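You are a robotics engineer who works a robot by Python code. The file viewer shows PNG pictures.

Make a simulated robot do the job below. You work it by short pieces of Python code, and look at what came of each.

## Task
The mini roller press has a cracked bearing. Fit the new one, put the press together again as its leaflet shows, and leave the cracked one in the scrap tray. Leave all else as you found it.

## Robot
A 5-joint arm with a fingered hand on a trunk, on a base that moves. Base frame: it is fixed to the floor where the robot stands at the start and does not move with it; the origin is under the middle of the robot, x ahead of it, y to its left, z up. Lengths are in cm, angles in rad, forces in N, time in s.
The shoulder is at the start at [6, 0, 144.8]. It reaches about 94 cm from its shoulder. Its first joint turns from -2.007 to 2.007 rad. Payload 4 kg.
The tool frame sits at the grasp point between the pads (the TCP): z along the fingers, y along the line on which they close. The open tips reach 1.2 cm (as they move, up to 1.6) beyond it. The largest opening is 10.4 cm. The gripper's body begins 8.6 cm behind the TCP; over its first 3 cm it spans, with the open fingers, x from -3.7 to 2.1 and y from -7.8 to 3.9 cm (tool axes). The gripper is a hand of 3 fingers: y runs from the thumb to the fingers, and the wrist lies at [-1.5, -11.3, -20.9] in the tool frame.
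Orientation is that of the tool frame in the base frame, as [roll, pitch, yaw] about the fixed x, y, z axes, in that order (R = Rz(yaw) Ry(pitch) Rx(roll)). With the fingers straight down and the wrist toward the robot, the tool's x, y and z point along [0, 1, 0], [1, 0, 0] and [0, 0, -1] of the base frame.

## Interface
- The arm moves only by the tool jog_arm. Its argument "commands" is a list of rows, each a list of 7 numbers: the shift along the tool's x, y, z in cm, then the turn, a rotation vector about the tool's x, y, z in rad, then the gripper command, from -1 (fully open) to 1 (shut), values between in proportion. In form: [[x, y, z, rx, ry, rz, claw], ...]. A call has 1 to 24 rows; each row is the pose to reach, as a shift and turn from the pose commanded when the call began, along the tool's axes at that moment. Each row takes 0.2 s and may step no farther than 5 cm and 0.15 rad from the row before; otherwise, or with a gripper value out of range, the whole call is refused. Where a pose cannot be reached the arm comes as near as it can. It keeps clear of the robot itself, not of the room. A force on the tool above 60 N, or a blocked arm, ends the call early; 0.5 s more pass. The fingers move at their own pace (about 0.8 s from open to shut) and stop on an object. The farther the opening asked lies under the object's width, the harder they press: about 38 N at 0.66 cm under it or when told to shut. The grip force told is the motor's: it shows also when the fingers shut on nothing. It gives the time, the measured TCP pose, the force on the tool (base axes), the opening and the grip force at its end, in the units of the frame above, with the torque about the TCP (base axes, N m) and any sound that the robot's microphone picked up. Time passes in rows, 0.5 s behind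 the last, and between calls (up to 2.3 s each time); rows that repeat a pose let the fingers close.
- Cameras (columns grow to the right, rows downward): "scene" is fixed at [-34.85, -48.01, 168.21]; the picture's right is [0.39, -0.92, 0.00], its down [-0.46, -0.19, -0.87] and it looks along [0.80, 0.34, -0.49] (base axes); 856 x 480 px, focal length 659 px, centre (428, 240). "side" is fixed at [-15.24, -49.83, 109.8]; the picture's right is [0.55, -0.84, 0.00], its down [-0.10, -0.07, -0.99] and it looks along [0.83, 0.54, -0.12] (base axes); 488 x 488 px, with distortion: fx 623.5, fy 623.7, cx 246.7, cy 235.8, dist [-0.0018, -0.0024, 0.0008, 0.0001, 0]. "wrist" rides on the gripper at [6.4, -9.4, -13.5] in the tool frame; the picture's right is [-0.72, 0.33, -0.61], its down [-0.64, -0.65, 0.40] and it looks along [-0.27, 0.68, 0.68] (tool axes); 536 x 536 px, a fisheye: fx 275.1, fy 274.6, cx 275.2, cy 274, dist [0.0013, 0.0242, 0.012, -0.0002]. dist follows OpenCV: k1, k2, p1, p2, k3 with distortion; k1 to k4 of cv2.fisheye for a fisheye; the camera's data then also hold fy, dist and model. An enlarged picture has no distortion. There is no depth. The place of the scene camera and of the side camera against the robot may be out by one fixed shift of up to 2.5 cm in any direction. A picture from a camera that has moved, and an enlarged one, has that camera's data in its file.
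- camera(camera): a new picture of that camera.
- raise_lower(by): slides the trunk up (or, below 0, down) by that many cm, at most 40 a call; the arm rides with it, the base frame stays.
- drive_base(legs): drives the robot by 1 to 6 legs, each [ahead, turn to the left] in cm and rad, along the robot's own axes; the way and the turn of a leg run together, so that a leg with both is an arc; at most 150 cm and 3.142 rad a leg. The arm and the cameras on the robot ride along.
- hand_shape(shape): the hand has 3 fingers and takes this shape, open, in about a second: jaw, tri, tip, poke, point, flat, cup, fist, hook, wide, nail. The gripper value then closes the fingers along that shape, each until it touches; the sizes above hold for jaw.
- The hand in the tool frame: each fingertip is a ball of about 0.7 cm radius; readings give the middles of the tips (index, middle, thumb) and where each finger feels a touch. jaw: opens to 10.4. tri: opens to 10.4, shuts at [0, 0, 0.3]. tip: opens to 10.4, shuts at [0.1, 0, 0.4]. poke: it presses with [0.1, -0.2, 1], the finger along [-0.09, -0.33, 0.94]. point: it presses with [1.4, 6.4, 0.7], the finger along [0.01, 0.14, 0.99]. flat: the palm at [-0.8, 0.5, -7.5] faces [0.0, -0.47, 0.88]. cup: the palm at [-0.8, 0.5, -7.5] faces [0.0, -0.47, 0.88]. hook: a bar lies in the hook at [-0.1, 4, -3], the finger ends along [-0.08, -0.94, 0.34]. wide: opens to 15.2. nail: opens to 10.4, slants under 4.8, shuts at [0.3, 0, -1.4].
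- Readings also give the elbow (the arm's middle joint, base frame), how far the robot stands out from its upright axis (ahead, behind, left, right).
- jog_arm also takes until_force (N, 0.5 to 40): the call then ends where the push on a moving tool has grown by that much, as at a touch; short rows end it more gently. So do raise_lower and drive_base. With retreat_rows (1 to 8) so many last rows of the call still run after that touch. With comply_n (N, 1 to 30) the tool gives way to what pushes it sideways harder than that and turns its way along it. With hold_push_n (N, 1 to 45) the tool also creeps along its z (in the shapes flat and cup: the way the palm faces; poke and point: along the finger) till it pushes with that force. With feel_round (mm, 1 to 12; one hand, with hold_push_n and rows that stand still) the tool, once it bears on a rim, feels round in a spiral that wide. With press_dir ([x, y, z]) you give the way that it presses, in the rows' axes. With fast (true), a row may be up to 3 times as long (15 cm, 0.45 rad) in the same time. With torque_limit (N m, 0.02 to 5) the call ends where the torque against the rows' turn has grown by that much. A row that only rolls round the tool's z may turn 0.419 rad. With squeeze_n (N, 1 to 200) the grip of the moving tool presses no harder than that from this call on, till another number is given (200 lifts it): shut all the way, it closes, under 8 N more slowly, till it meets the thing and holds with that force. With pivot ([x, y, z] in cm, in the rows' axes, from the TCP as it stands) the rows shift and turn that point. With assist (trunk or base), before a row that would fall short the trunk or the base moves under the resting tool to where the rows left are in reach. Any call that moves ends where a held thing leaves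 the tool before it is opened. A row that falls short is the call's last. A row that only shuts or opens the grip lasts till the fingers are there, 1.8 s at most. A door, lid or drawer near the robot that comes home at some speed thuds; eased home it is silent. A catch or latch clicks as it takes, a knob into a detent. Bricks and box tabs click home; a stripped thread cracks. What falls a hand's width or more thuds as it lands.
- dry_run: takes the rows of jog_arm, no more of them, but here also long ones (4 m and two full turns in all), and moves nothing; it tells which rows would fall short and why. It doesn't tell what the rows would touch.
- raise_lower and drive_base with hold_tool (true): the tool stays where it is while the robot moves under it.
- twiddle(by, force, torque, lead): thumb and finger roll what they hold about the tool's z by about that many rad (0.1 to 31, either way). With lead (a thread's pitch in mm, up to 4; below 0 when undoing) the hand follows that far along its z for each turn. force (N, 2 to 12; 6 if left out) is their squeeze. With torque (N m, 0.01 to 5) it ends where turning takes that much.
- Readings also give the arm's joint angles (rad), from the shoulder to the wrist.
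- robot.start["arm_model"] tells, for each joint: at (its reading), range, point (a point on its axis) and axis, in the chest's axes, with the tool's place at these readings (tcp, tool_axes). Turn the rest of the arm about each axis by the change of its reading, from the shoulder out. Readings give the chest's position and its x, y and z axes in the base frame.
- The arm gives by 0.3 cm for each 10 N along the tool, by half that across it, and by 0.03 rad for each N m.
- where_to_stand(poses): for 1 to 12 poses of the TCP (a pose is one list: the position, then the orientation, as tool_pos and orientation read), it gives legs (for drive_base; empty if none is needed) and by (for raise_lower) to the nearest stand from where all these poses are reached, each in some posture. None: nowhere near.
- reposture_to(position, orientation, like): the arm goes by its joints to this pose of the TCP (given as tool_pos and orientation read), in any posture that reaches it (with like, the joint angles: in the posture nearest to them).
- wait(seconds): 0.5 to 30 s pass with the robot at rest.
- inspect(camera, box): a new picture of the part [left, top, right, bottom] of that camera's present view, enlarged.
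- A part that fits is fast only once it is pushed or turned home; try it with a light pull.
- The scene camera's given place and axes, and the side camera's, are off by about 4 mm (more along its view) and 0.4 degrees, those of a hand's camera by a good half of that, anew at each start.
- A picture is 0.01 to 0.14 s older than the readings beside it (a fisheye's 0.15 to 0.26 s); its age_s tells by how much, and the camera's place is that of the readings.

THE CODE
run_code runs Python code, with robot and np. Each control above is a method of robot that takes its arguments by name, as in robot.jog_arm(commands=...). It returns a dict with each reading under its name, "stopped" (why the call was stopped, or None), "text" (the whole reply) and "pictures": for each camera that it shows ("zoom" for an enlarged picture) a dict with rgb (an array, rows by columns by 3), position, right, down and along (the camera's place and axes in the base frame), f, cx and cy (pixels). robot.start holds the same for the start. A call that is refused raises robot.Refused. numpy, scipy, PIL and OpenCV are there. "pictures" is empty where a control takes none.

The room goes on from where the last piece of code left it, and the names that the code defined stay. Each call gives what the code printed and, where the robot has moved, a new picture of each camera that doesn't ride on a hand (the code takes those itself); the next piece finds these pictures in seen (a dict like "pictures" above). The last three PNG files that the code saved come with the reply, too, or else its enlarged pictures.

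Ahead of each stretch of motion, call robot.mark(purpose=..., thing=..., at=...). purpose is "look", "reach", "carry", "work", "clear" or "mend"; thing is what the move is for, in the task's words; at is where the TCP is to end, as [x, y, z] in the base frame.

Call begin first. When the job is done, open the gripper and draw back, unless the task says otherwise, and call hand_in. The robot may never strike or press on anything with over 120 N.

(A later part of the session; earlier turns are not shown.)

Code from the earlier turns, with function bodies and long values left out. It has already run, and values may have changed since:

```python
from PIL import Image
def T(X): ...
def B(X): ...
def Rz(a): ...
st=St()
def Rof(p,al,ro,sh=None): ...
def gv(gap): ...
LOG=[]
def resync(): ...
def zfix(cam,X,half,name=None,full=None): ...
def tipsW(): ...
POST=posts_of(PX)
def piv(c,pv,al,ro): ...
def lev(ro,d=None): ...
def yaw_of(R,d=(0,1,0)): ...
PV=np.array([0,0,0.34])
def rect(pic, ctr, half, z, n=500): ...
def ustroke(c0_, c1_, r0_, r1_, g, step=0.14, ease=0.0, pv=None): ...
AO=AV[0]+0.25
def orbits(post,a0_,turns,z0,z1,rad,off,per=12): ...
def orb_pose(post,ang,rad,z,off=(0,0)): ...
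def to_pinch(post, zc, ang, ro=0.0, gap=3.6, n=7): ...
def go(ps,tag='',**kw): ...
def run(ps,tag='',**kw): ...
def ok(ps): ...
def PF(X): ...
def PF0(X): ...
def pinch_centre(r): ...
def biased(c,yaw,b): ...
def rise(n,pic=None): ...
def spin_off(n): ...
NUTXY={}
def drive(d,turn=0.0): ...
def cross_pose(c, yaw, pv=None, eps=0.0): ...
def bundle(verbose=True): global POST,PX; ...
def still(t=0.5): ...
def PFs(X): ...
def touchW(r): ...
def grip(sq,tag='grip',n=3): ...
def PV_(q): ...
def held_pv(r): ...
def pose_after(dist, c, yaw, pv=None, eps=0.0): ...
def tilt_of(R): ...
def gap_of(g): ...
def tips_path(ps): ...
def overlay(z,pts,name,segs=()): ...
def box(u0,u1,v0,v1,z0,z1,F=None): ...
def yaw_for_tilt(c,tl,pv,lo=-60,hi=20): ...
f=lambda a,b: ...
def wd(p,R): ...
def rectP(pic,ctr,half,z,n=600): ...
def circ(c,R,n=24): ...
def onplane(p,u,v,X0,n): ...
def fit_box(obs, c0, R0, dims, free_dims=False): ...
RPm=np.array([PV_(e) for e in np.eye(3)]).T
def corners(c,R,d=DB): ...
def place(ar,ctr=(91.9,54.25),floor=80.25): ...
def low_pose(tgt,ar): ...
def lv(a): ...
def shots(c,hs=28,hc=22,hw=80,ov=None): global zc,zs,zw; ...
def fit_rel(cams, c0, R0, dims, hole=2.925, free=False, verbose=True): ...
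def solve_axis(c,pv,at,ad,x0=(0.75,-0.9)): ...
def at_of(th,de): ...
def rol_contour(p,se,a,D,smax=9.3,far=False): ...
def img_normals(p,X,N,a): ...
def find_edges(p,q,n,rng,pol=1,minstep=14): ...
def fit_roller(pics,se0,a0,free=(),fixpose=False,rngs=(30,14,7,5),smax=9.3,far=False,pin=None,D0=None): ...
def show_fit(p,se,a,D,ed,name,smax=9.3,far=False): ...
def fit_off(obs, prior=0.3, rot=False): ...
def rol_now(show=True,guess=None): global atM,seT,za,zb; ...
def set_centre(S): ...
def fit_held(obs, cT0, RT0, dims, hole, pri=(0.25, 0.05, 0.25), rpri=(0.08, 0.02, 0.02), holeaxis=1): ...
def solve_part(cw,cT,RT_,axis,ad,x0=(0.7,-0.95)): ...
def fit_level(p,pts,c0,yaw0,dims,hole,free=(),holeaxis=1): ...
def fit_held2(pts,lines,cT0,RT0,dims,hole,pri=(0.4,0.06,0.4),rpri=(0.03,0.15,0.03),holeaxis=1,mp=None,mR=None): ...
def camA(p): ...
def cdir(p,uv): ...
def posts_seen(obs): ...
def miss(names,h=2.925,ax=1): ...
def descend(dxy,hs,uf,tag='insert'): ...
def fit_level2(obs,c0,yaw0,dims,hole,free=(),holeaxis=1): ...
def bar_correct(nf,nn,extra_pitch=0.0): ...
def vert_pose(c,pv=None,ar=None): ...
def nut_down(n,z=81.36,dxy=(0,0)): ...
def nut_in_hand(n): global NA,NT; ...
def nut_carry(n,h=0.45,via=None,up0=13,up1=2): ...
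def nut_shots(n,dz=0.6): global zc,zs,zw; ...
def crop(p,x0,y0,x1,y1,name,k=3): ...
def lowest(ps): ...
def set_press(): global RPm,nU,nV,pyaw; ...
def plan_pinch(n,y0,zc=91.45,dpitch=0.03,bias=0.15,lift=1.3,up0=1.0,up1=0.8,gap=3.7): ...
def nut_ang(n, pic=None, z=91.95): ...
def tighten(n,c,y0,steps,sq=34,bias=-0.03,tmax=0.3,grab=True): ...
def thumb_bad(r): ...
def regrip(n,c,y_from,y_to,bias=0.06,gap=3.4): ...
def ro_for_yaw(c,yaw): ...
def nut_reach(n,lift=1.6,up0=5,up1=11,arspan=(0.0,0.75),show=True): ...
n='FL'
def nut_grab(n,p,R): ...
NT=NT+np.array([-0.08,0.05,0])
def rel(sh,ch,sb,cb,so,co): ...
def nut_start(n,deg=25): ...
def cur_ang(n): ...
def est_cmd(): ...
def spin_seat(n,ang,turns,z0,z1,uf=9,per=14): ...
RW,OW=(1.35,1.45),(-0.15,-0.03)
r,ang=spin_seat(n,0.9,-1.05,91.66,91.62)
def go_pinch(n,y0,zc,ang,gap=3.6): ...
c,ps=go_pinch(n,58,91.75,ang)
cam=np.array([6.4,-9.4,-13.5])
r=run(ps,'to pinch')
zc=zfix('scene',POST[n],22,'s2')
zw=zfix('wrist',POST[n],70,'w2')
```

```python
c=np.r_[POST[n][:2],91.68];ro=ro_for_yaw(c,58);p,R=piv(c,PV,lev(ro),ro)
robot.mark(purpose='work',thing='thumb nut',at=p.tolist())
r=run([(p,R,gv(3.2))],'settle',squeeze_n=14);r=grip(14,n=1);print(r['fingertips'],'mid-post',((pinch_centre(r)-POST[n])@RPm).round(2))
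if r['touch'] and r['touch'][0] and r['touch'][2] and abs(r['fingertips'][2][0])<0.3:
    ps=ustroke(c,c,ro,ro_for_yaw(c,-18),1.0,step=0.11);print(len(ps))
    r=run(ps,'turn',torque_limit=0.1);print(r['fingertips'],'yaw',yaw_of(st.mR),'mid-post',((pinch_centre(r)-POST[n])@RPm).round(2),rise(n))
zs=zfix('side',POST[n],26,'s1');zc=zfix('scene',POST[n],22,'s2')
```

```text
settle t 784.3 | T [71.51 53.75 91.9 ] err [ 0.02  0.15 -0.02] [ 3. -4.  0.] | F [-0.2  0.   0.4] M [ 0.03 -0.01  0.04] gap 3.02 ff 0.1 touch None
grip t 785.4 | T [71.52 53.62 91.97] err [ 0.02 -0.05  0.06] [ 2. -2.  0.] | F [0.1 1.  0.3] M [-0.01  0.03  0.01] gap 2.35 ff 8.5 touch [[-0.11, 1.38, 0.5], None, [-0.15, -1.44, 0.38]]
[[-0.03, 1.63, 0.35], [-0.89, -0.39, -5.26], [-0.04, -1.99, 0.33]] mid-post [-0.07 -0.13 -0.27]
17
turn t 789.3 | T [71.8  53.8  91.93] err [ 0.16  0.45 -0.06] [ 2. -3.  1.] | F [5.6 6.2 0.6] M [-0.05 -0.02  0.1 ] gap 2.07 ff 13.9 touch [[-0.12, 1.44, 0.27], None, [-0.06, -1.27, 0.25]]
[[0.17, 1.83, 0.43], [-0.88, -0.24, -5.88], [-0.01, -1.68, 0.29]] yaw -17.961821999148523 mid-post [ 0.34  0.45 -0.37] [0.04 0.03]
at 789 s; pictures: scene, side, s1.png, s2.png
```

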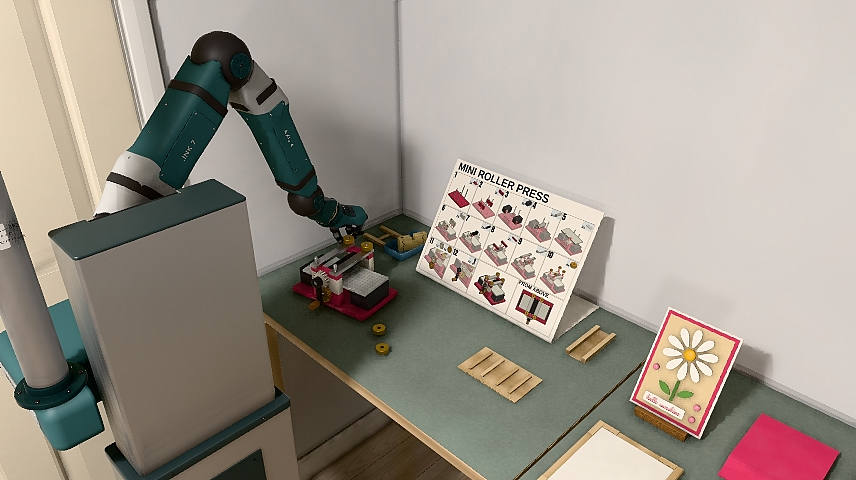

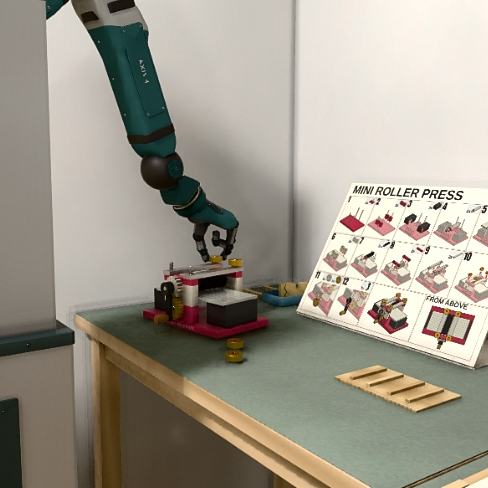

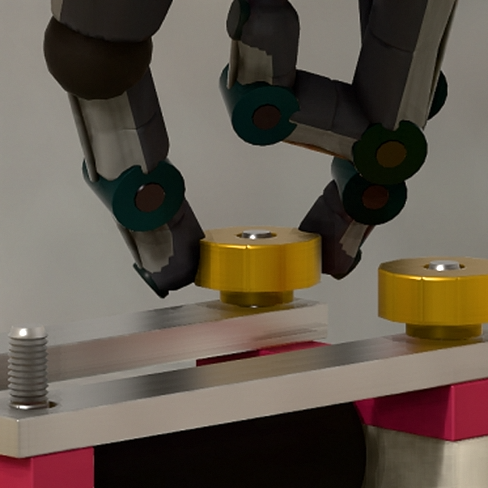

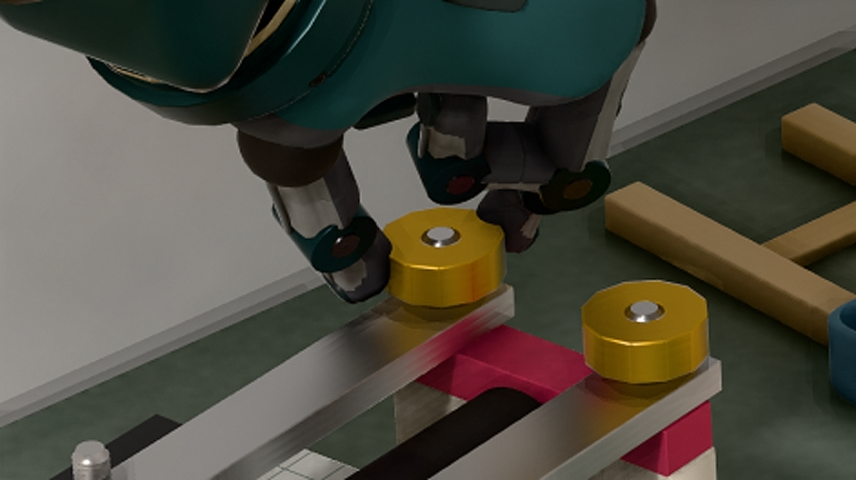

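```python
def regrip2(n,y_from,y_to,zc,bias=0.03,gap=3.5,zh=91.8):
    c=np.r_[POST[n][:2],zc];ch=np.r_[POST[n][:2],zh]
    robot.mark(purpose='work',thing='thumb nut',at=st.p.tolist())
    ps=ustroke(ch,biased(ch,y_to,bias),ro_for_yaw(c,y_from),ro_for_yaw(c,y_to),gv(gap),step=0.14)
    k=len(ps);ps=[(p+[0,0,(zc-zh)*np.clip((i+1-(k-3))/3,0,1)],R,g) for i,(p,R,g) in enumerate(ps)]
    r=run([(st.p,st.R,gv(gap))]+ps,'back');print(((pinch_centre(r)-POST[n])@RPm).round(2));return c
st.p=LOG[-1][1].copy()
c=regrip2(n,-18,62,91.45)
r,yaw,good=tighten(n,c,62,(11,8,7),bias=0.03,tmax=0.28)
if not good: r=run([(st.p,st.R,gv(3.9))]*2,'let go')
print(yaw,good,rise(n))
zs=zfix('side',POST[n],26,'s1');zc=zfix('scene',POST[n],22,'s2')
```

```text
back t 794.3 | T [71.42 53.76 91.55] err [-0.01  0.14 -0.11] [-2. -4.  3.] | F [ 0.1 -0.4  0.6] M [ 0.01 -0.01  0.03] gap 3.53 ff 0.1 touch None
[-0.03  0.13 -0.74]
grip t 795.8 | T [71.51 53.9  91.57] err [ 0.09  0.21 -0.03] [ 0. -0. -0.] | F [0.7 0.5 0. ] M [ 0.01  0.02 -0.01] gap 2.17 ff 15.2 touch [[-0.05, 1.29, 0.34], None, [-0.06, -1.3, 0.3]]
grip t 796.5 | T [71.5  53.86 91.59] err [0.04 0.07 0.  ] [ 4.  0. -3.] | F [1.  0.9 0.1] M [ 0.01  0.03 -0.04] gap 1.84 ff 34.4 touch [[0.03, 1.21, 0.26], None, [-0.02, -1.24, 0.34]]
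[[0.02, 1.63, 0.42], [-0.78, -0.31, -5.78], [0.08, -1.67, 0.26]] pinch-post [ 0.05  0.26 -0.68]
step 51 t 797.8 | T [71.39 53.66 91.67] err [-0.13  0.05 -0.06] [-2. -2.  2.] | F [ 1.8  3.5 -2.7] M [ 0.04 -0.11  0.16] gap 1.68 ff 33.7 touch [[0.12, 1.27, 0.31], None, [-0.05, -1.3, 0.21]]
[0.08, 1.7, 0.4] [-0.07, -1.7, 0.18] about post 0.15
step 43 t 798.8 | T [71.46 53.9  91.7 ] err [-0.1   0.3  -0.06] [ 1. -6.  3.] | F [ 1.2  0.8 -2.5] M [ 0.12 -0.12  0.13] gap 1.63 ff 34.1 touch [[0.12, 1.33, 0.4], None, [-0.16, -1.26, 0.18]]
[0.11, 1.7, 0.35] [-0.32, -1.77, 0.19] about post 0.12
step 36 t 799.9 | T [71.41 53.76 91.71] err [-0.19  0.18 -0.06] [-1. -6.  6.] | F [ 1.3  1.8 -3.1] M [ 0.04 -0.16  0.26] gap 1.53 ff 34.0 touch [[0.02, 1.29, 0.41], None, [-0.23, -1.43, 0.27]]
[0.25, 1.63, 0.39] [-0.36, -1.63, 0.34] about post 0.25
36 True [-0.03  0.03]
at 800 s; pictures: scene, side, s1.png, s2.png
```

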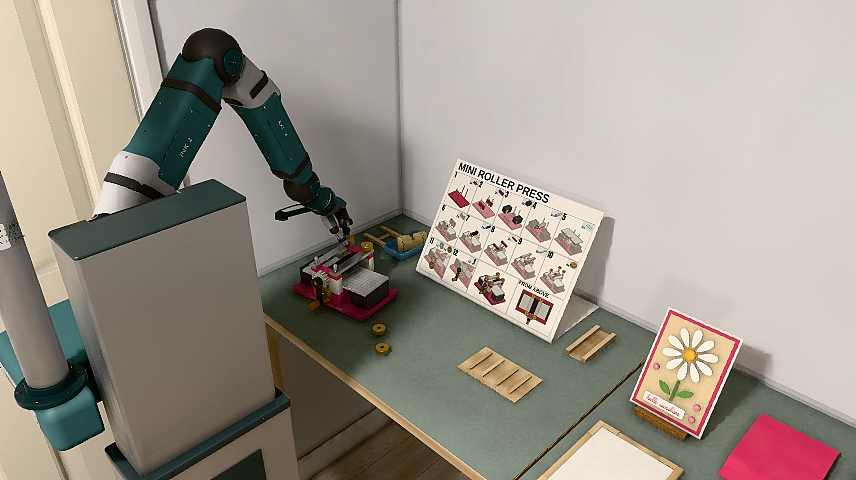

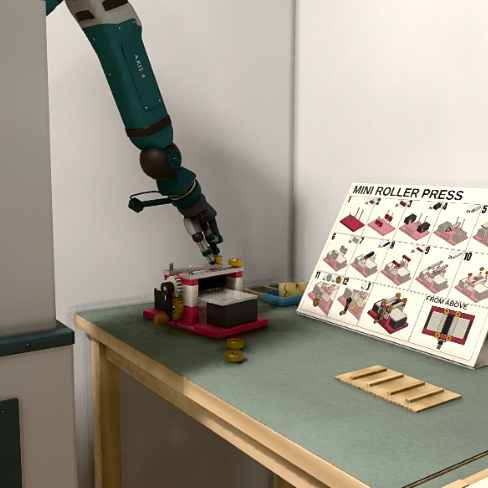

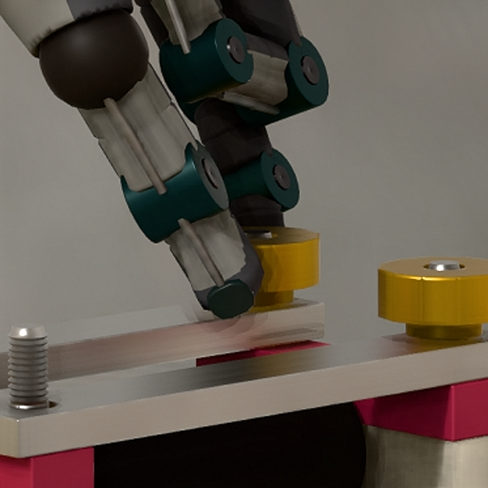

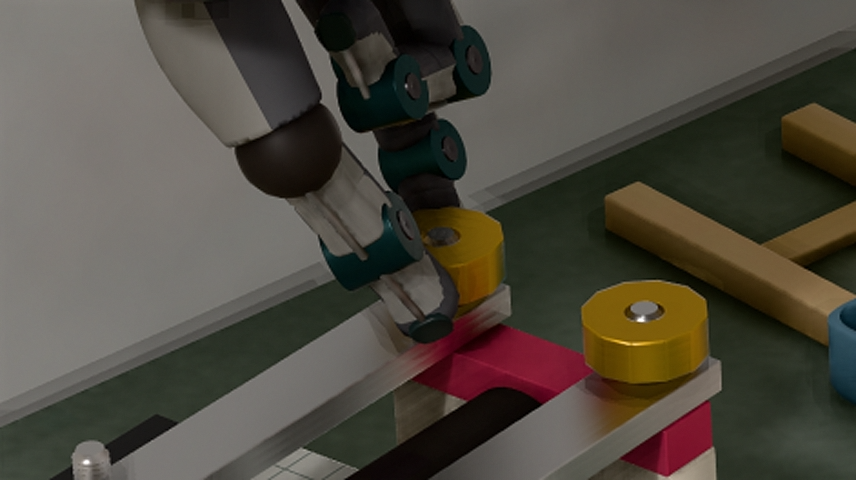

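```python
r,yaw,good=tighten(n,c+[0,0,0.06],36,(4,),bias=0.03,grab=False);r=still()
print('M',(np.array(r['wrist_torque'])+np.cross((st.mp-c)/100,r['mean force'])).round(2),T(r['mean force']).round(1),r['fingertips'],r['touch'],r['finger_force'])
zs=zfix('side',POST[n],26,'s1');zw=zfix('wrist',POST[n],70,'w2')
```

```text
step 32 t 800.4 | T [71.45 53.74 91.75] err [-0.16  0.16 -0.09] [-3. -3.  8.] | F [ 1.3  3.4 -4.4] M [-0.   -0.18  0.4 ] gap 1.6 ff 33.3 touch [[0.12, 1.23, 0.37], None, [-0.33, -1.65, 0.47]]
[0.25, 1.63, 0.39] [-0.46, -1.83, 0.24] about post 0.39
M [-0.09 -0.17  0.46] [ 1.7  2.4 -5. ] [[0.14, 1.57, 0.33], [-0.84, -0.2, -5.92], [-0.46, -1.83, 0.24]] [[0.14, 1.21, 0.41], None, [-0.27, -1.58, 0.5]] 33.8
at 801 s; pictures: scene, side, s1.png, w2.png
```

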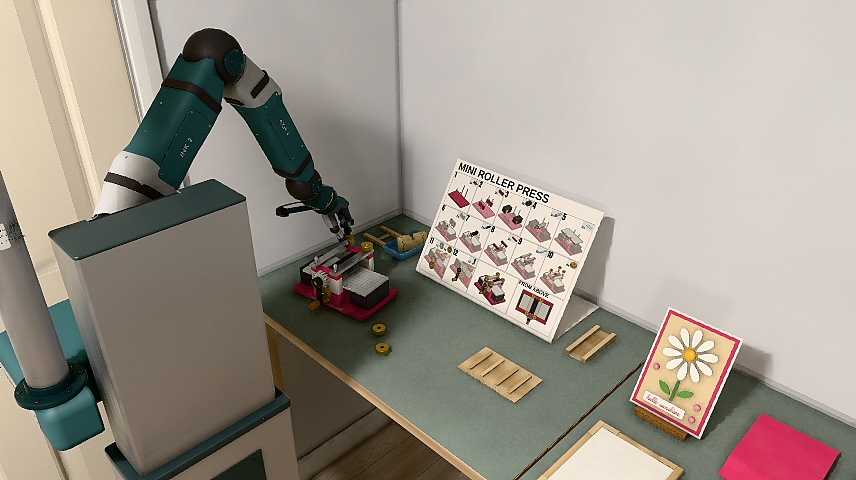

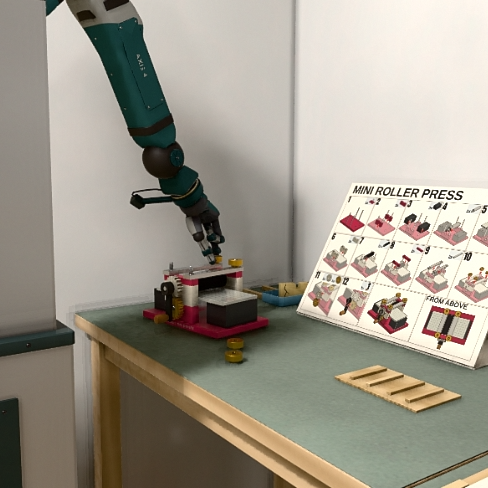

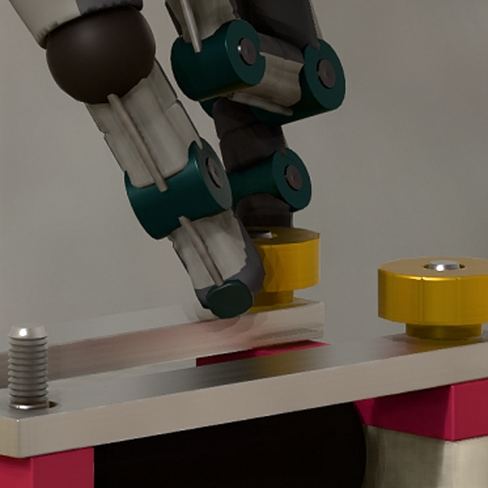

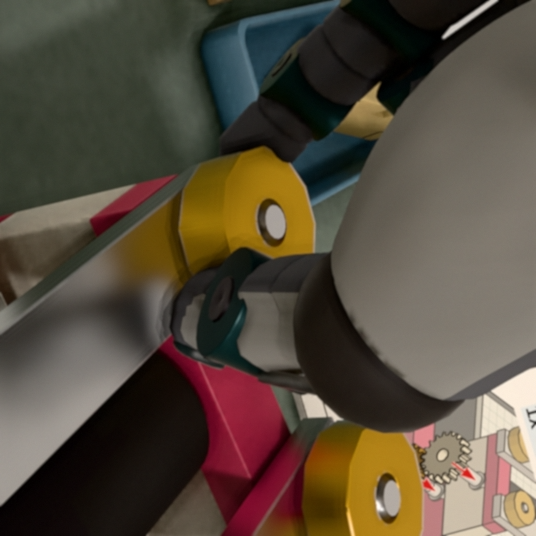

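```python
def regrip3(n,y_from,y_to,zc,bias=0.03,gap=3.4):
    c=np.r_[POST[n][:2],zc]
    robot.mark(purpose='work',thing='thumb nut',at=st.p.tolist())
    ps=ustroke(c+[0,0,0.12],biased(c,y_to,bias),ro_for_yaw(c,y_from),ro_for_yaw(c,y_to),gv(gap),step=0.14)
    r=run([(st.p,st.R,gv(gap))]+ps,'back');print(((pinch_centre(r)-POST[n])@RPm).round(2));return c
def topview(n,z=91.95): return rect(zfix('scene',POST[n],16),POST[n],1.7,z,400)
c=regrip3(n,32,63,91.55);V=[topview(n)]
r,yaw,good=tighten(n,c,63,(10,),bias=0.03,tmax=0.28);V.append(topview(n))
for s in (6,5):
    if good and r['wrist_torque'][2]<0.29: r,yaw,good=tighten(n,c,yaw,(s,),bias=0.03,grab=False);V.append(topview(n))
if not good: r=run([(st.p,st.R,gv(3.9))]*2,'let go')
print(yaw,good);Image.fromarray(np.hstack(V)).save('s2.png');zw=zfix('wrist',POST[n],70,'w2')
```

```text
back t 804.3 | T [71.38 53.47 91.8 ] err [-0.04 -0.15  0.05] [-1.  2. -5.] | F [-0.3 -0.3  0.3] M [0.   0.02 0.  ] gap 3.65 ff 0.0 touch None
[-0.17 -0.12 -0.42]
grip t 806.2 | T [71.56 53.3  91.85] err [ 0.17 -0.25  0.08] [ 0.  2. -1.] | F [ 0.1 -0.2  0.1] M [-0.02  0.05 -0.05] gap 2.41 ff 15.3 touch [[0.14, 1.73, 0.37], None, [0.01, -0.99, 0.3]]
grip t 807.1 | T [71.56 53.26 91.83] err [ 0.08 -0.16  0.02] [-2.  3. -4.] | F [-0.   0.3  0.2] M [-0.07  0.08 -0.08] gap 2.06 ff 34.1 touch [[0.01, 1.71, 0.31], None, [0.03, -0.98, 0.27]]
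[[0.04, 1.99, 0.45], [-0.83, -0.21, -5.86], [0.11, -1.4, 0.25]] pinch-post [ 0.2  -0.1  -0.45]
step 53 t 808.3 | T [71.51 53.49 91.78] err [ 0.01 -0.12 -0.04] [-1. -2. -1.] | F [-0.1 -4.7 -1.5] M [ 0.01 -0.06  0.01] gap 1.95 ff 34.0 touch [[0.03, 1.46, 0.19], None, [-0.15, -1.09, 0.32]]
[-0.04, 1.8, 0.28] [-0.22, -1.66, 0.27] about post 0.02
step 47 t 809.1 | T [71.53 53.52 91.8 ] err [-0.01 -0.09 -0.05] [ 2. -4. -2.] | F [ 0.9 -4.8 -0.2] M [ 0.06 -0.09  0.03] gap 1.98 ff 33.9 touch [[0.07, 1.38, 0.24], None, [-0.21, -1.11, 0.34]]
[0.11, 1.78, 0.29] [-0.27, -1.59, 0.37] about post 0.04
step 42 t 809.9 | T [71.43 53.66 91.82] err [-0.14  0.07 -0.04] [-5.  3.  3.] | F [ 0.  -4.1 -1.4] M [ 0.01 -0.09  0.16] gap 1.89 ff 33.5 touch [[-0.03, 1.5, 0.25], None, [-0.45, -1.25, 0.19]]
[0.12, 1.76, 0.23] [-0.42, -1.61, 0.28] about post 0.17
42 True
at 810 s; pictures: scene, side, s2.png, w2.png
```

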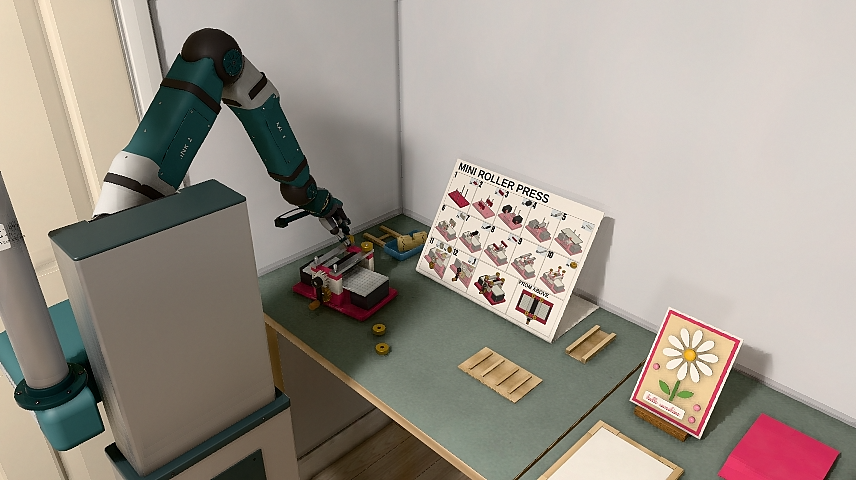

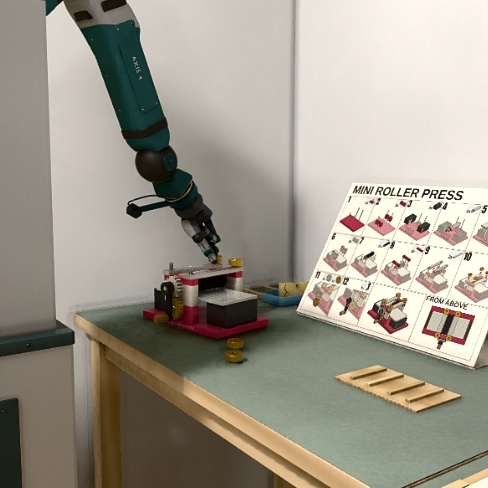

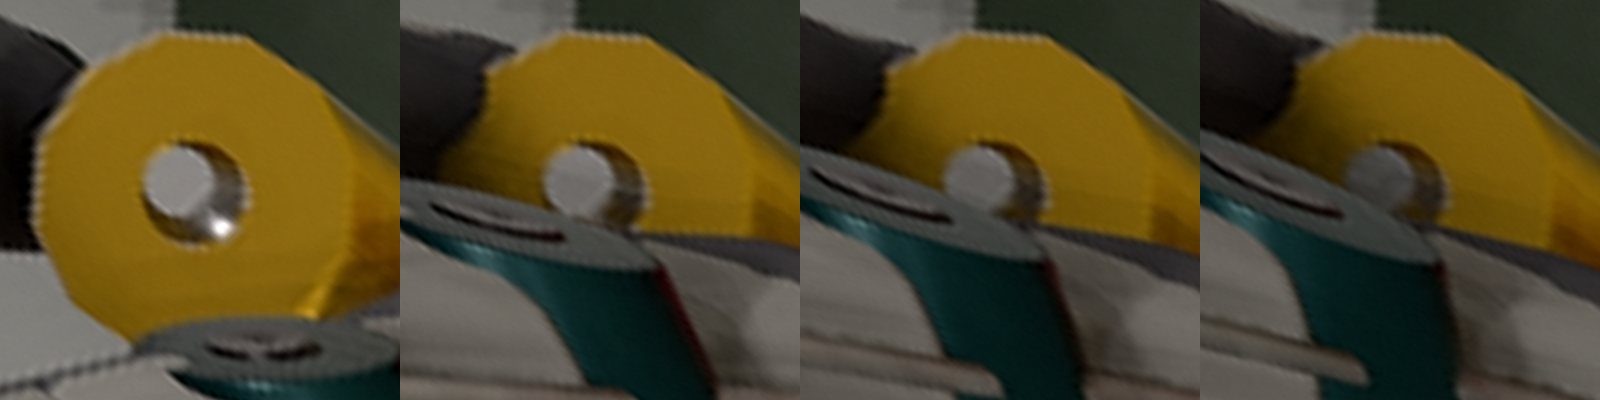

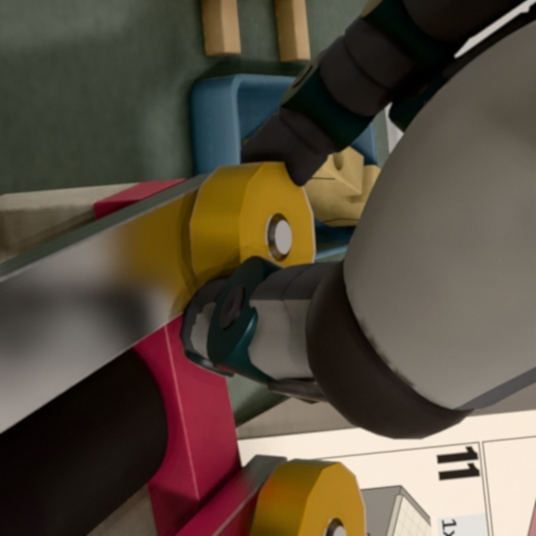

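```python
V=V[-1:]
r,yaw,good=tighten(n,c,42,(5,),bias=0.03,grab=False);V.append(topview(n))
print(yaw,good);Image.fromarray(np.hstack(V)).save('s2.png');zw=zfix('wrist',POST[n],70,'w2')
```

```text
step 37 t 810.6 | T [71.47 53.66 91.85] err [-0.13  0.07 -0.02] [-3. -4.  7.] | F [ 0.8 -4.2  0. ] M [ 0.01 -0.07  0.2 ] gap 1.89 ff 33.8 touch [[0.1, 1.34, 0.31], None, [-0.29, -1.19, 0.34]]
[0.12, 1.76, 0.23] [-0.42, -1.61, 0.28] about post 0.21
37 True
at 811 s; pictures: scene, side, s2.png, w2.png
```

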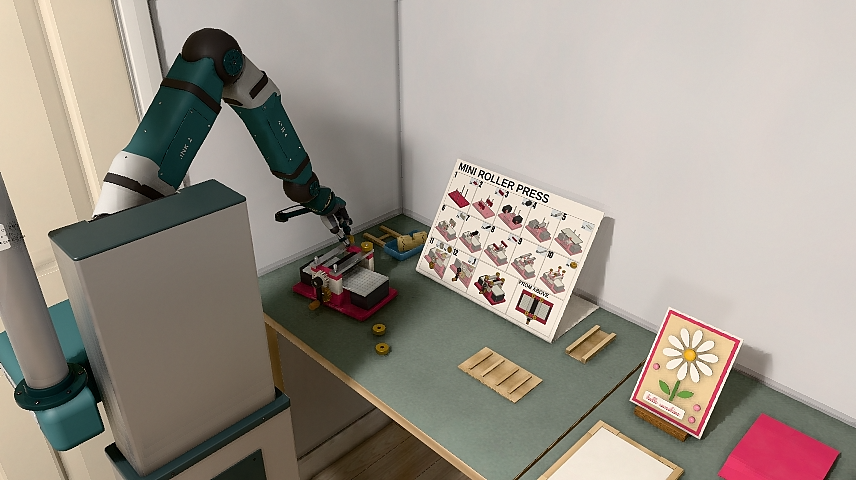

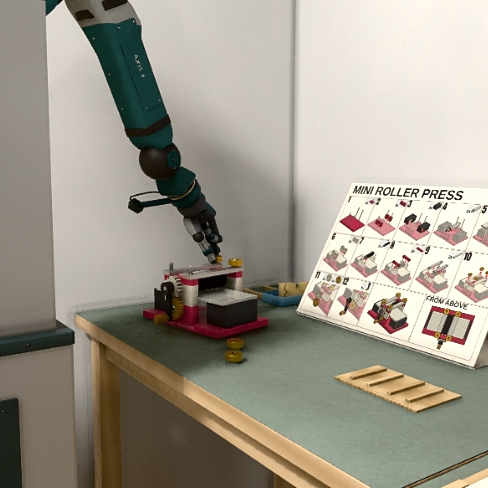

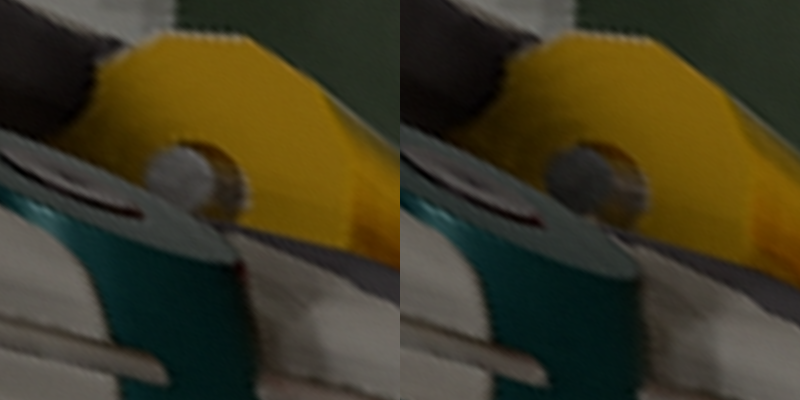

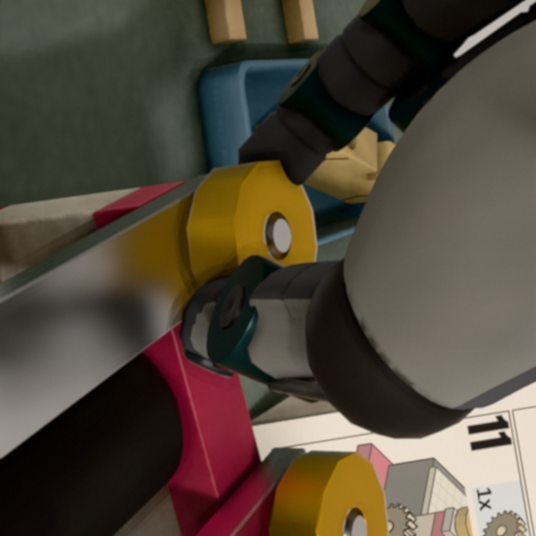

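```python
V=V[-1:];c2=c+[0,0,0.04]
for s in (5,4):
    r,yaw,good=tighten(n,c2,yaw,(s,),bias=0.03,grab=False);V.append(topview(n))
    if not good or r['wrist_torque'][2]>0.28 or r['touch'][2][1]<-1.42: break
print(yaw,good);Image.fromarray(np.hstack(V)).save('s2.png');zw=zfix('wrist',POST[n],70,'w2')
```

```text
step 32 t 811.5 | T [71.45 53.68 91.92] err [-0.16  0.11  0.  ] [-1. -0.  6.] | F [ 0.3 -1.9 -1.8] M [-0.09 -0.01  0.28] gap 1.89 ff 34.4 touch [[-0.03, 1.43, 0.31], None, [-0.18, -1.18, 0.26]]
[-0.02, 1.71, 0.35] [-0.28, -1.53, 0.32] about post 0.28
step 28 t 812.1 | T [71.61 53.64 91.79] err [-0.02  0.08 -0.13] [-7.  1. 11.] | F [ 0.6 -3.9 -1.1] M [-0.04 -0.05  0.27] gap 1.92 ff 33.4 touch [[0.12, 1.36, 0.3], None, [-0.1, -1.11, 0.3]]
[0.18, 1.85, 0.33] [-0.23, -1.58, 0.3] about post 0.27
28 True
at 812 s; pictures: scene, side, s2.png, w2.png
```

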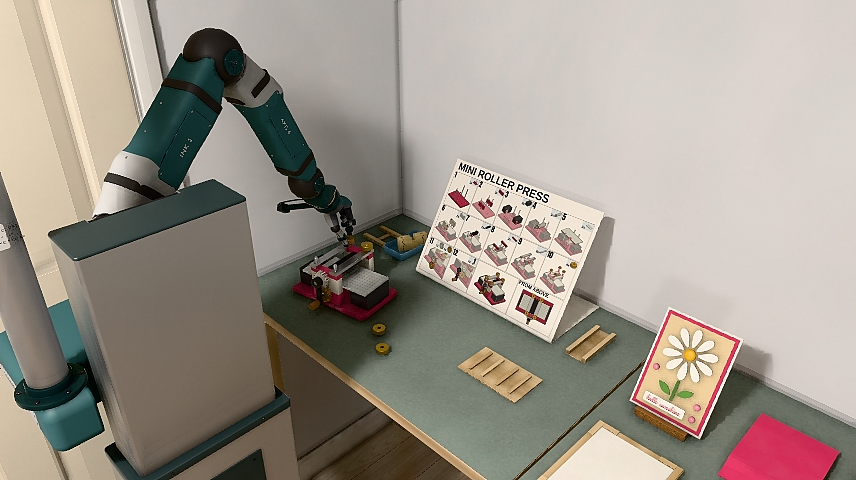

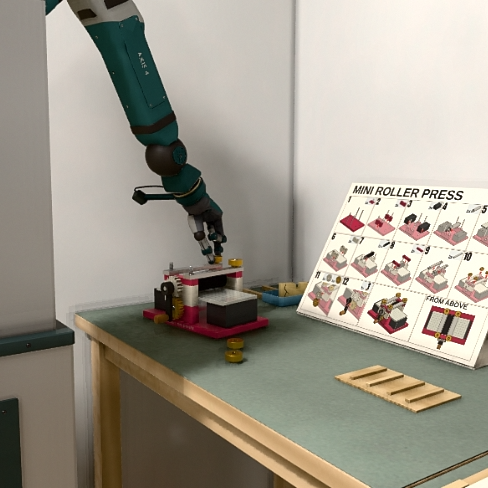

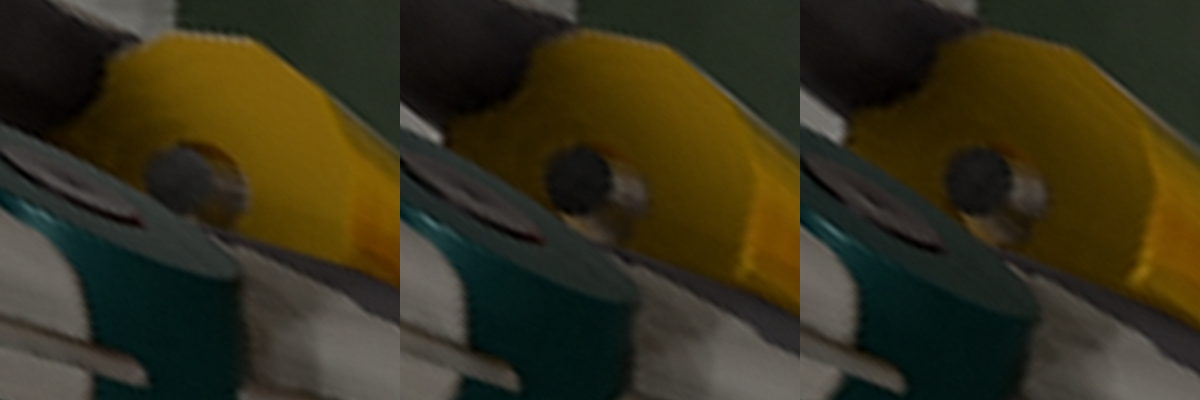

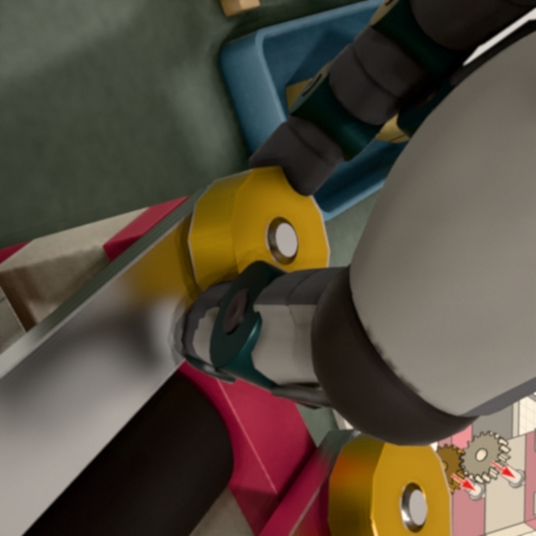

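```python
V=V[-1:]
r,yaw,good=tighten(n,c2,yaw,(6,),bias=0.03,grab=False);V.append(topview(n))
print(yaw,good);Image.fromarray(np.hstack(V)).save('s2.png')
```

```text
step 22 t 812.9 | T [71.59 53.65 91.79] err [-0.07  0.11 -0.14] [-4. -2.  6.] | F [-0.5 -5.3 -0.6] M [-0.08 -0.01  0.36] gap 1.93 ff 34.0 touch [[0.04, 1.46, 0.23], None, [-0.07, -1.17, 0.28]]
[0.18, 1.85, 0.33] [-0.23, -1.58, 0.3] about post 0.37
22 True
at 813 s; pictures: scene, side, s2.png
```

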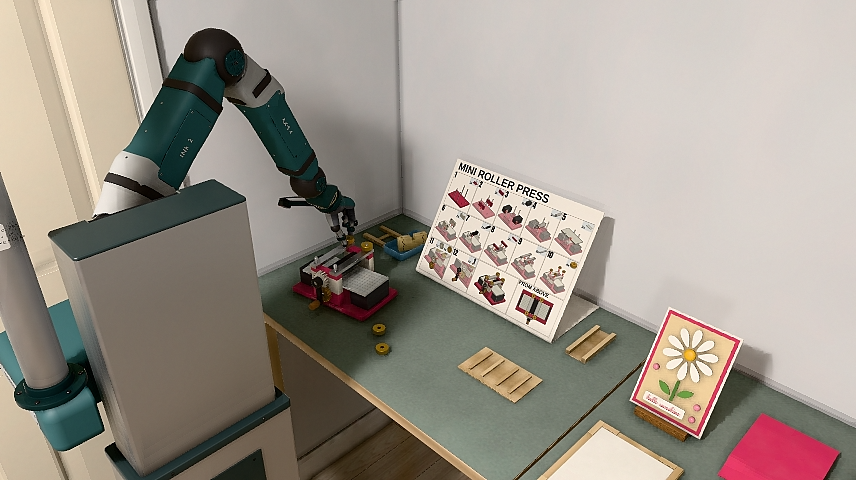

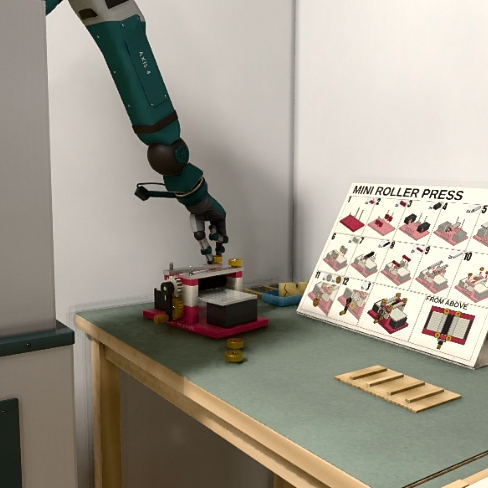

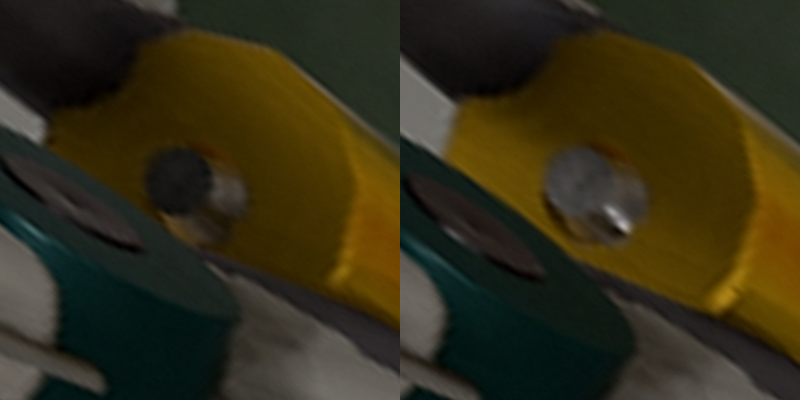

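```python
robot.mark(purpose='clear',thing='thumb nut',at=(st.p+[0,0,1.6]).tolist())
r=run([(st.p,st.R,gv(3.9))],'let go',squeeze_n=9);resync();print(rise('FL'),rise('FR'))
n='NL';p,R,ps=nut_reach(n,up0=4,up1=14)
```

```text
let go t 814.6 | T [71.5  53.76 91.95] err [-0.14  0.18  0.04] [-4. -2.  6.] | F [-0.2 -2.5  0.6] M [-0.03  0.1  -0.04] gap 4.0 ff 0.1 touch [None, None, [0.21, -3.19, 1.19]]
[0.   0.02] [0.04 0.04]
14 [[[8.1, 3.8, 92.4], [2.9, 2.6, 92.1]], [[8.1, 3.8, 93.3], [2.9, 2.6, 93.0]], [[7.6, 2.9, 94.7], [2.3, 1.8, 94.4]], [[6.1, 0.5, 95.5], [0.8, -0.4, 95.2]], [[4.2, -2.8, 95.6], [-1.2, -3.1, 95.3]], [[2.2, -6.2, 95.2], [-3.2, -5.9, 94.9]], [[0.2, -9.4, 94.2], [-5.1, -8.6, 94.0]], [[-1.7, -12.5, 92.6], [-6.9, -11.1, 92.4]], [[-3.2, -15.0, 90.2], [-8.3, -13.3, 90.0]], [[-4.3, -16.6, 87.2], [-9.3, -14.8, 86.9]], [[-4.6, -17.2, 84.6], [-9.6, -15.2, 84.3]], [[-4.6, -17.2, 83.0], [-9.7, -15.3, 82.7]], [[-4.6, -17.2, 82.2], [-9.7, -15.3, 82.0]], [[-4.6, -17.2, 81.5], [-9.7, -15.3, 81.3]]]
at 815 s; pictures: scene, side, 1364_zoom.png, 1365_zoom.png
```

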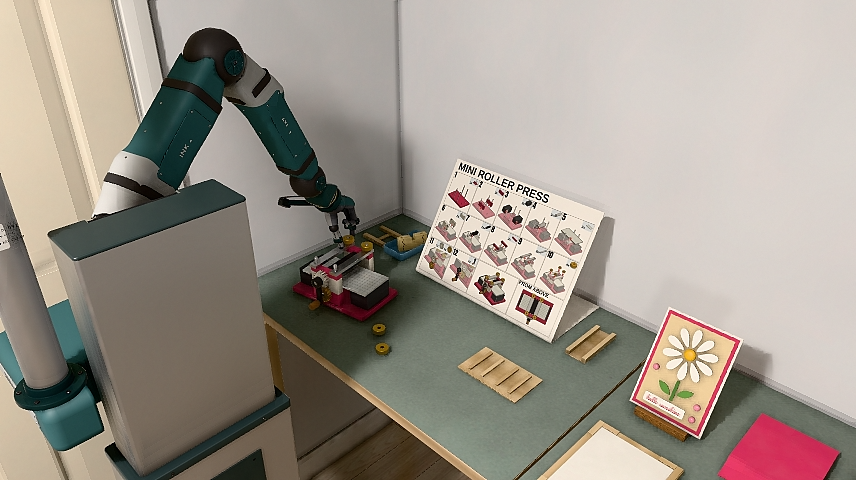

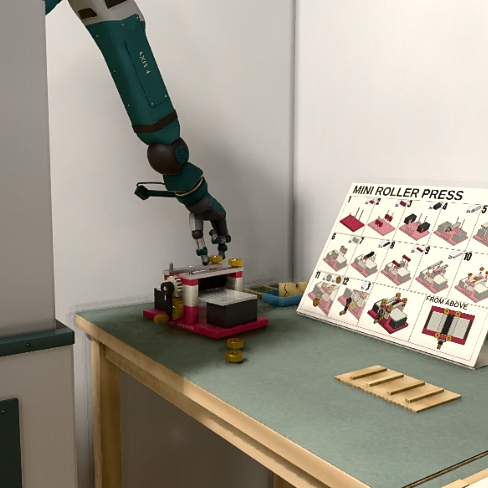

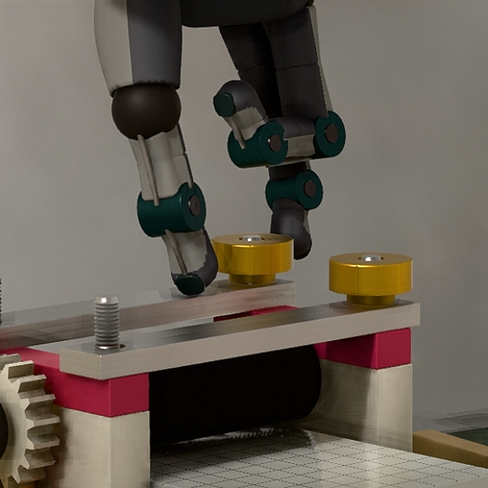

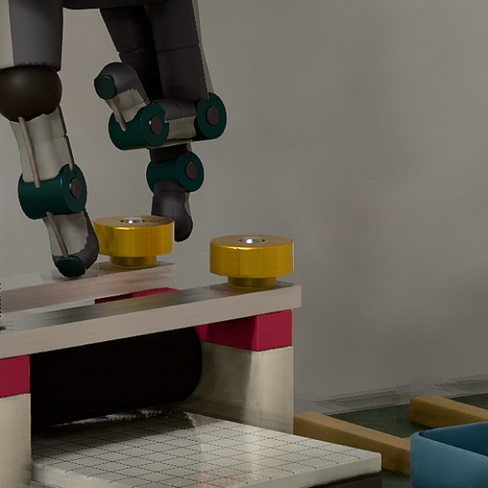

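```python
robot.mark(purpose='reach',thing='thumb nut',at=p.tolist())
r=go(ps,'reach');d=T(pinch_centre(r)-NUTXY[n]);print('mid-nut',d.round(2))
c=NUTXY[n];zs=zfix('side',c,26,'s1');zc=zfix('scene',c,22,'s2');overlay(zs,[c],'s1');overlay(zc,[c],'s2');zw=zfix('wrist',c,70,'w2');overlay(zw,[c],'w2')
```

```text
reach t 817.9 | T [62.43 32.25 81.64] err [ 0.12 -0.19 -0.12] [ 4.  5. -7.] | F [ 0.1 -1.  -0.6] M [0.   0.   0.02] gap 3.91 ff 0.1 touch None
mid-nut [ 0.14 -0.22  0.13]
at 818 s; pictures: scene, side, s1.png, s2.png, w2.png
```

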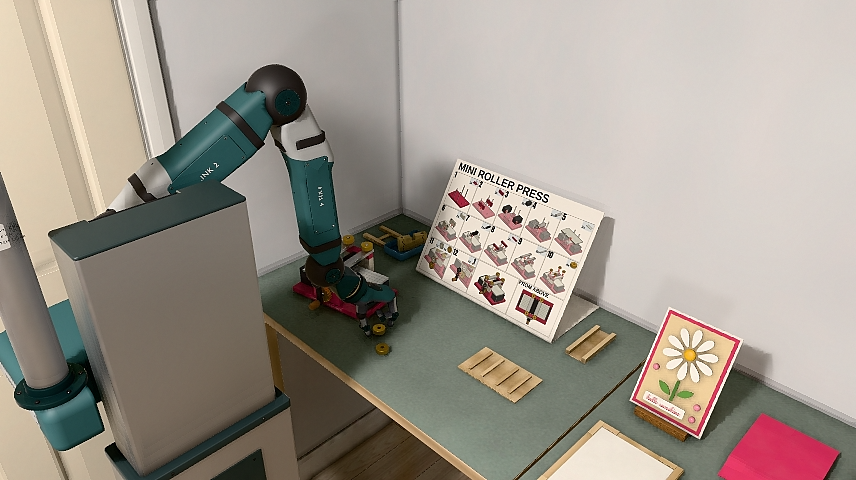

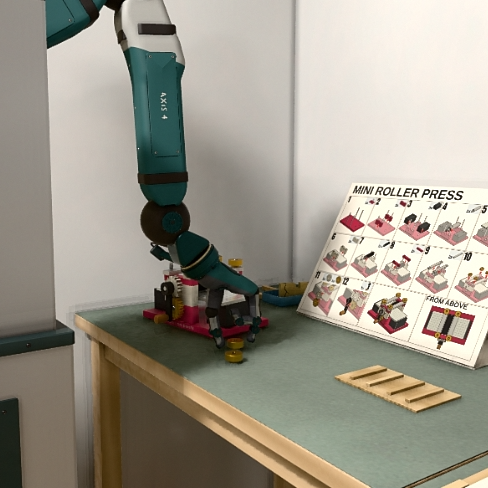

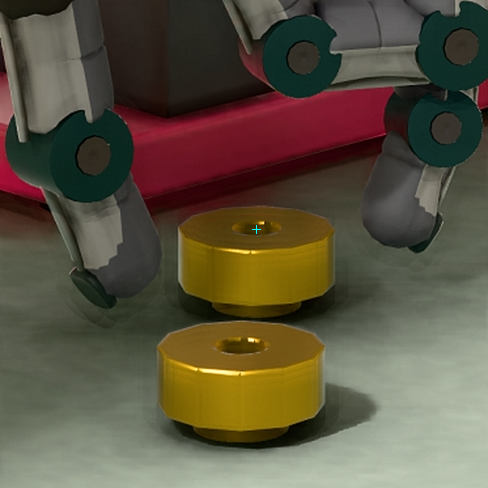

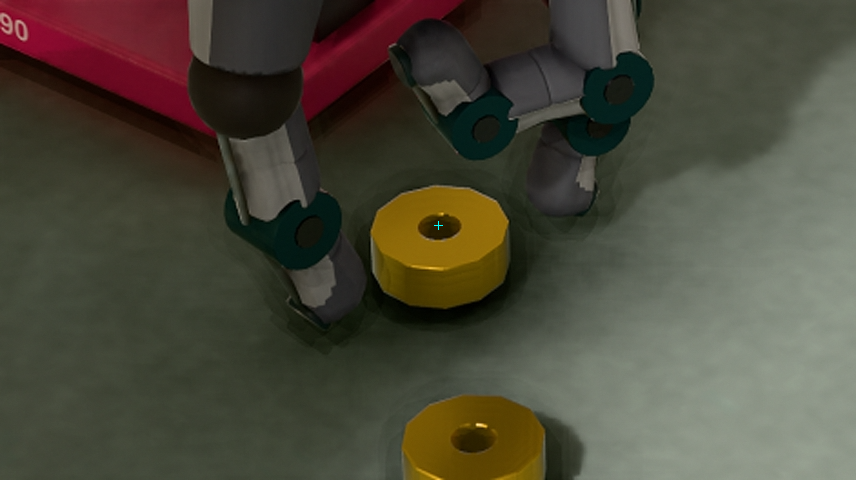

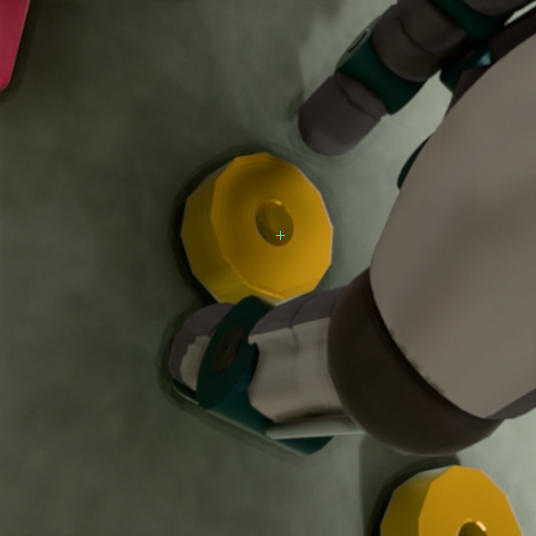

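```python
r=nut_grab(n,p+B([-0.05,-0.08,0]),R)
zs=zfix('side',c,26,'s1');zc=zfix('scene',c,22,'s2')
p,R,ps=nut_carry(n,h=0.35,up0=16,up1=2.5);print(len(ps),[PF(a+b@NT-[0,0,1.42]).round(1).tolist() for a,b,_ in ps],ok(ps));print(tips_path(ps)[3:])
```

```text
down t 818.6 | T [62.24 32.24 81.43] err [-0.04 -0.12  0.02] [ 1. -1. -3.] | F [0.4 0.1 0.2] M [ 0.01  0.   -0.01] gap 3.46 ff 0.0 touch None
grip t 819.3 | T [62.24 32.23 81.41] err [-0.03 -0.07 -0.01] [ 0. -0. -1.] | F [-0.2 -0.1  0.2] M [0.01 0.   0.01] gap 2.33 ff 4.9 touch [[0.16, 1.77, 0.41], None, [0.0, -0.98, 0.41]]
   ff 9.2 [[0.25, 1.46, 0.36], None, [0.05, -1.23, 0.28]]
[[0.0, 2.05, 0.38], [-0.85, -0.3, -5.0], [0.01, -1.72, 0.3]] pinch-nut [ 0.11 -0.25 -0.09]
nut top in tool [0.12 0.09 0.24] [ 0.    0.05 -1.  ]
12 [[-7.1, -16.3, 80.4], [-7.1, -16.3, 81.6], [-7.1, -16.1, 83.7], [-7.0, -15.3, 86.7], [-6.9, -13.5, 89.7], [-6.7, -11.0, 92.0], [-6.5, -7.9, 93.5], [-6.2, -4.5, 94.4], [-5.9, -1.1, 94.5], [-5.7, 1.5, 94.0], [-5.6, 2.9, 93.1], [-5.6, 2.9, 92.4]] True
[[[-6.5, -15.6, 88.0], [-7.8, -15.1, 88.0]], [[-6.3, -13.9, 91.0], [-7.7, -13.4, 90.9]], [[-6.1, -11.3, 93.3], [-7.5, -10.9, 93.3]], [[-5.8, -8.1, 94.9], [-7.3, -7.8, 94.8]], [[-5.6, -4.7, 95.7], [-7.0, -4.5, 95.6]], [[-5.3, -1.2, 95.8], [-6.8, -1.2, 95.8]], [[-5.1, 1.4, 95.4], [-6.5, 1.4, 95.3]], [[-5.0, 2.8, 94.5], [-6.4, 2.7, 94.4]], [[-5.0, 2.8, 93.7], [-6.4, 2.8, 93.6]]]
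at 820 s; pictures: scene, side, s1.png, s2.png
```

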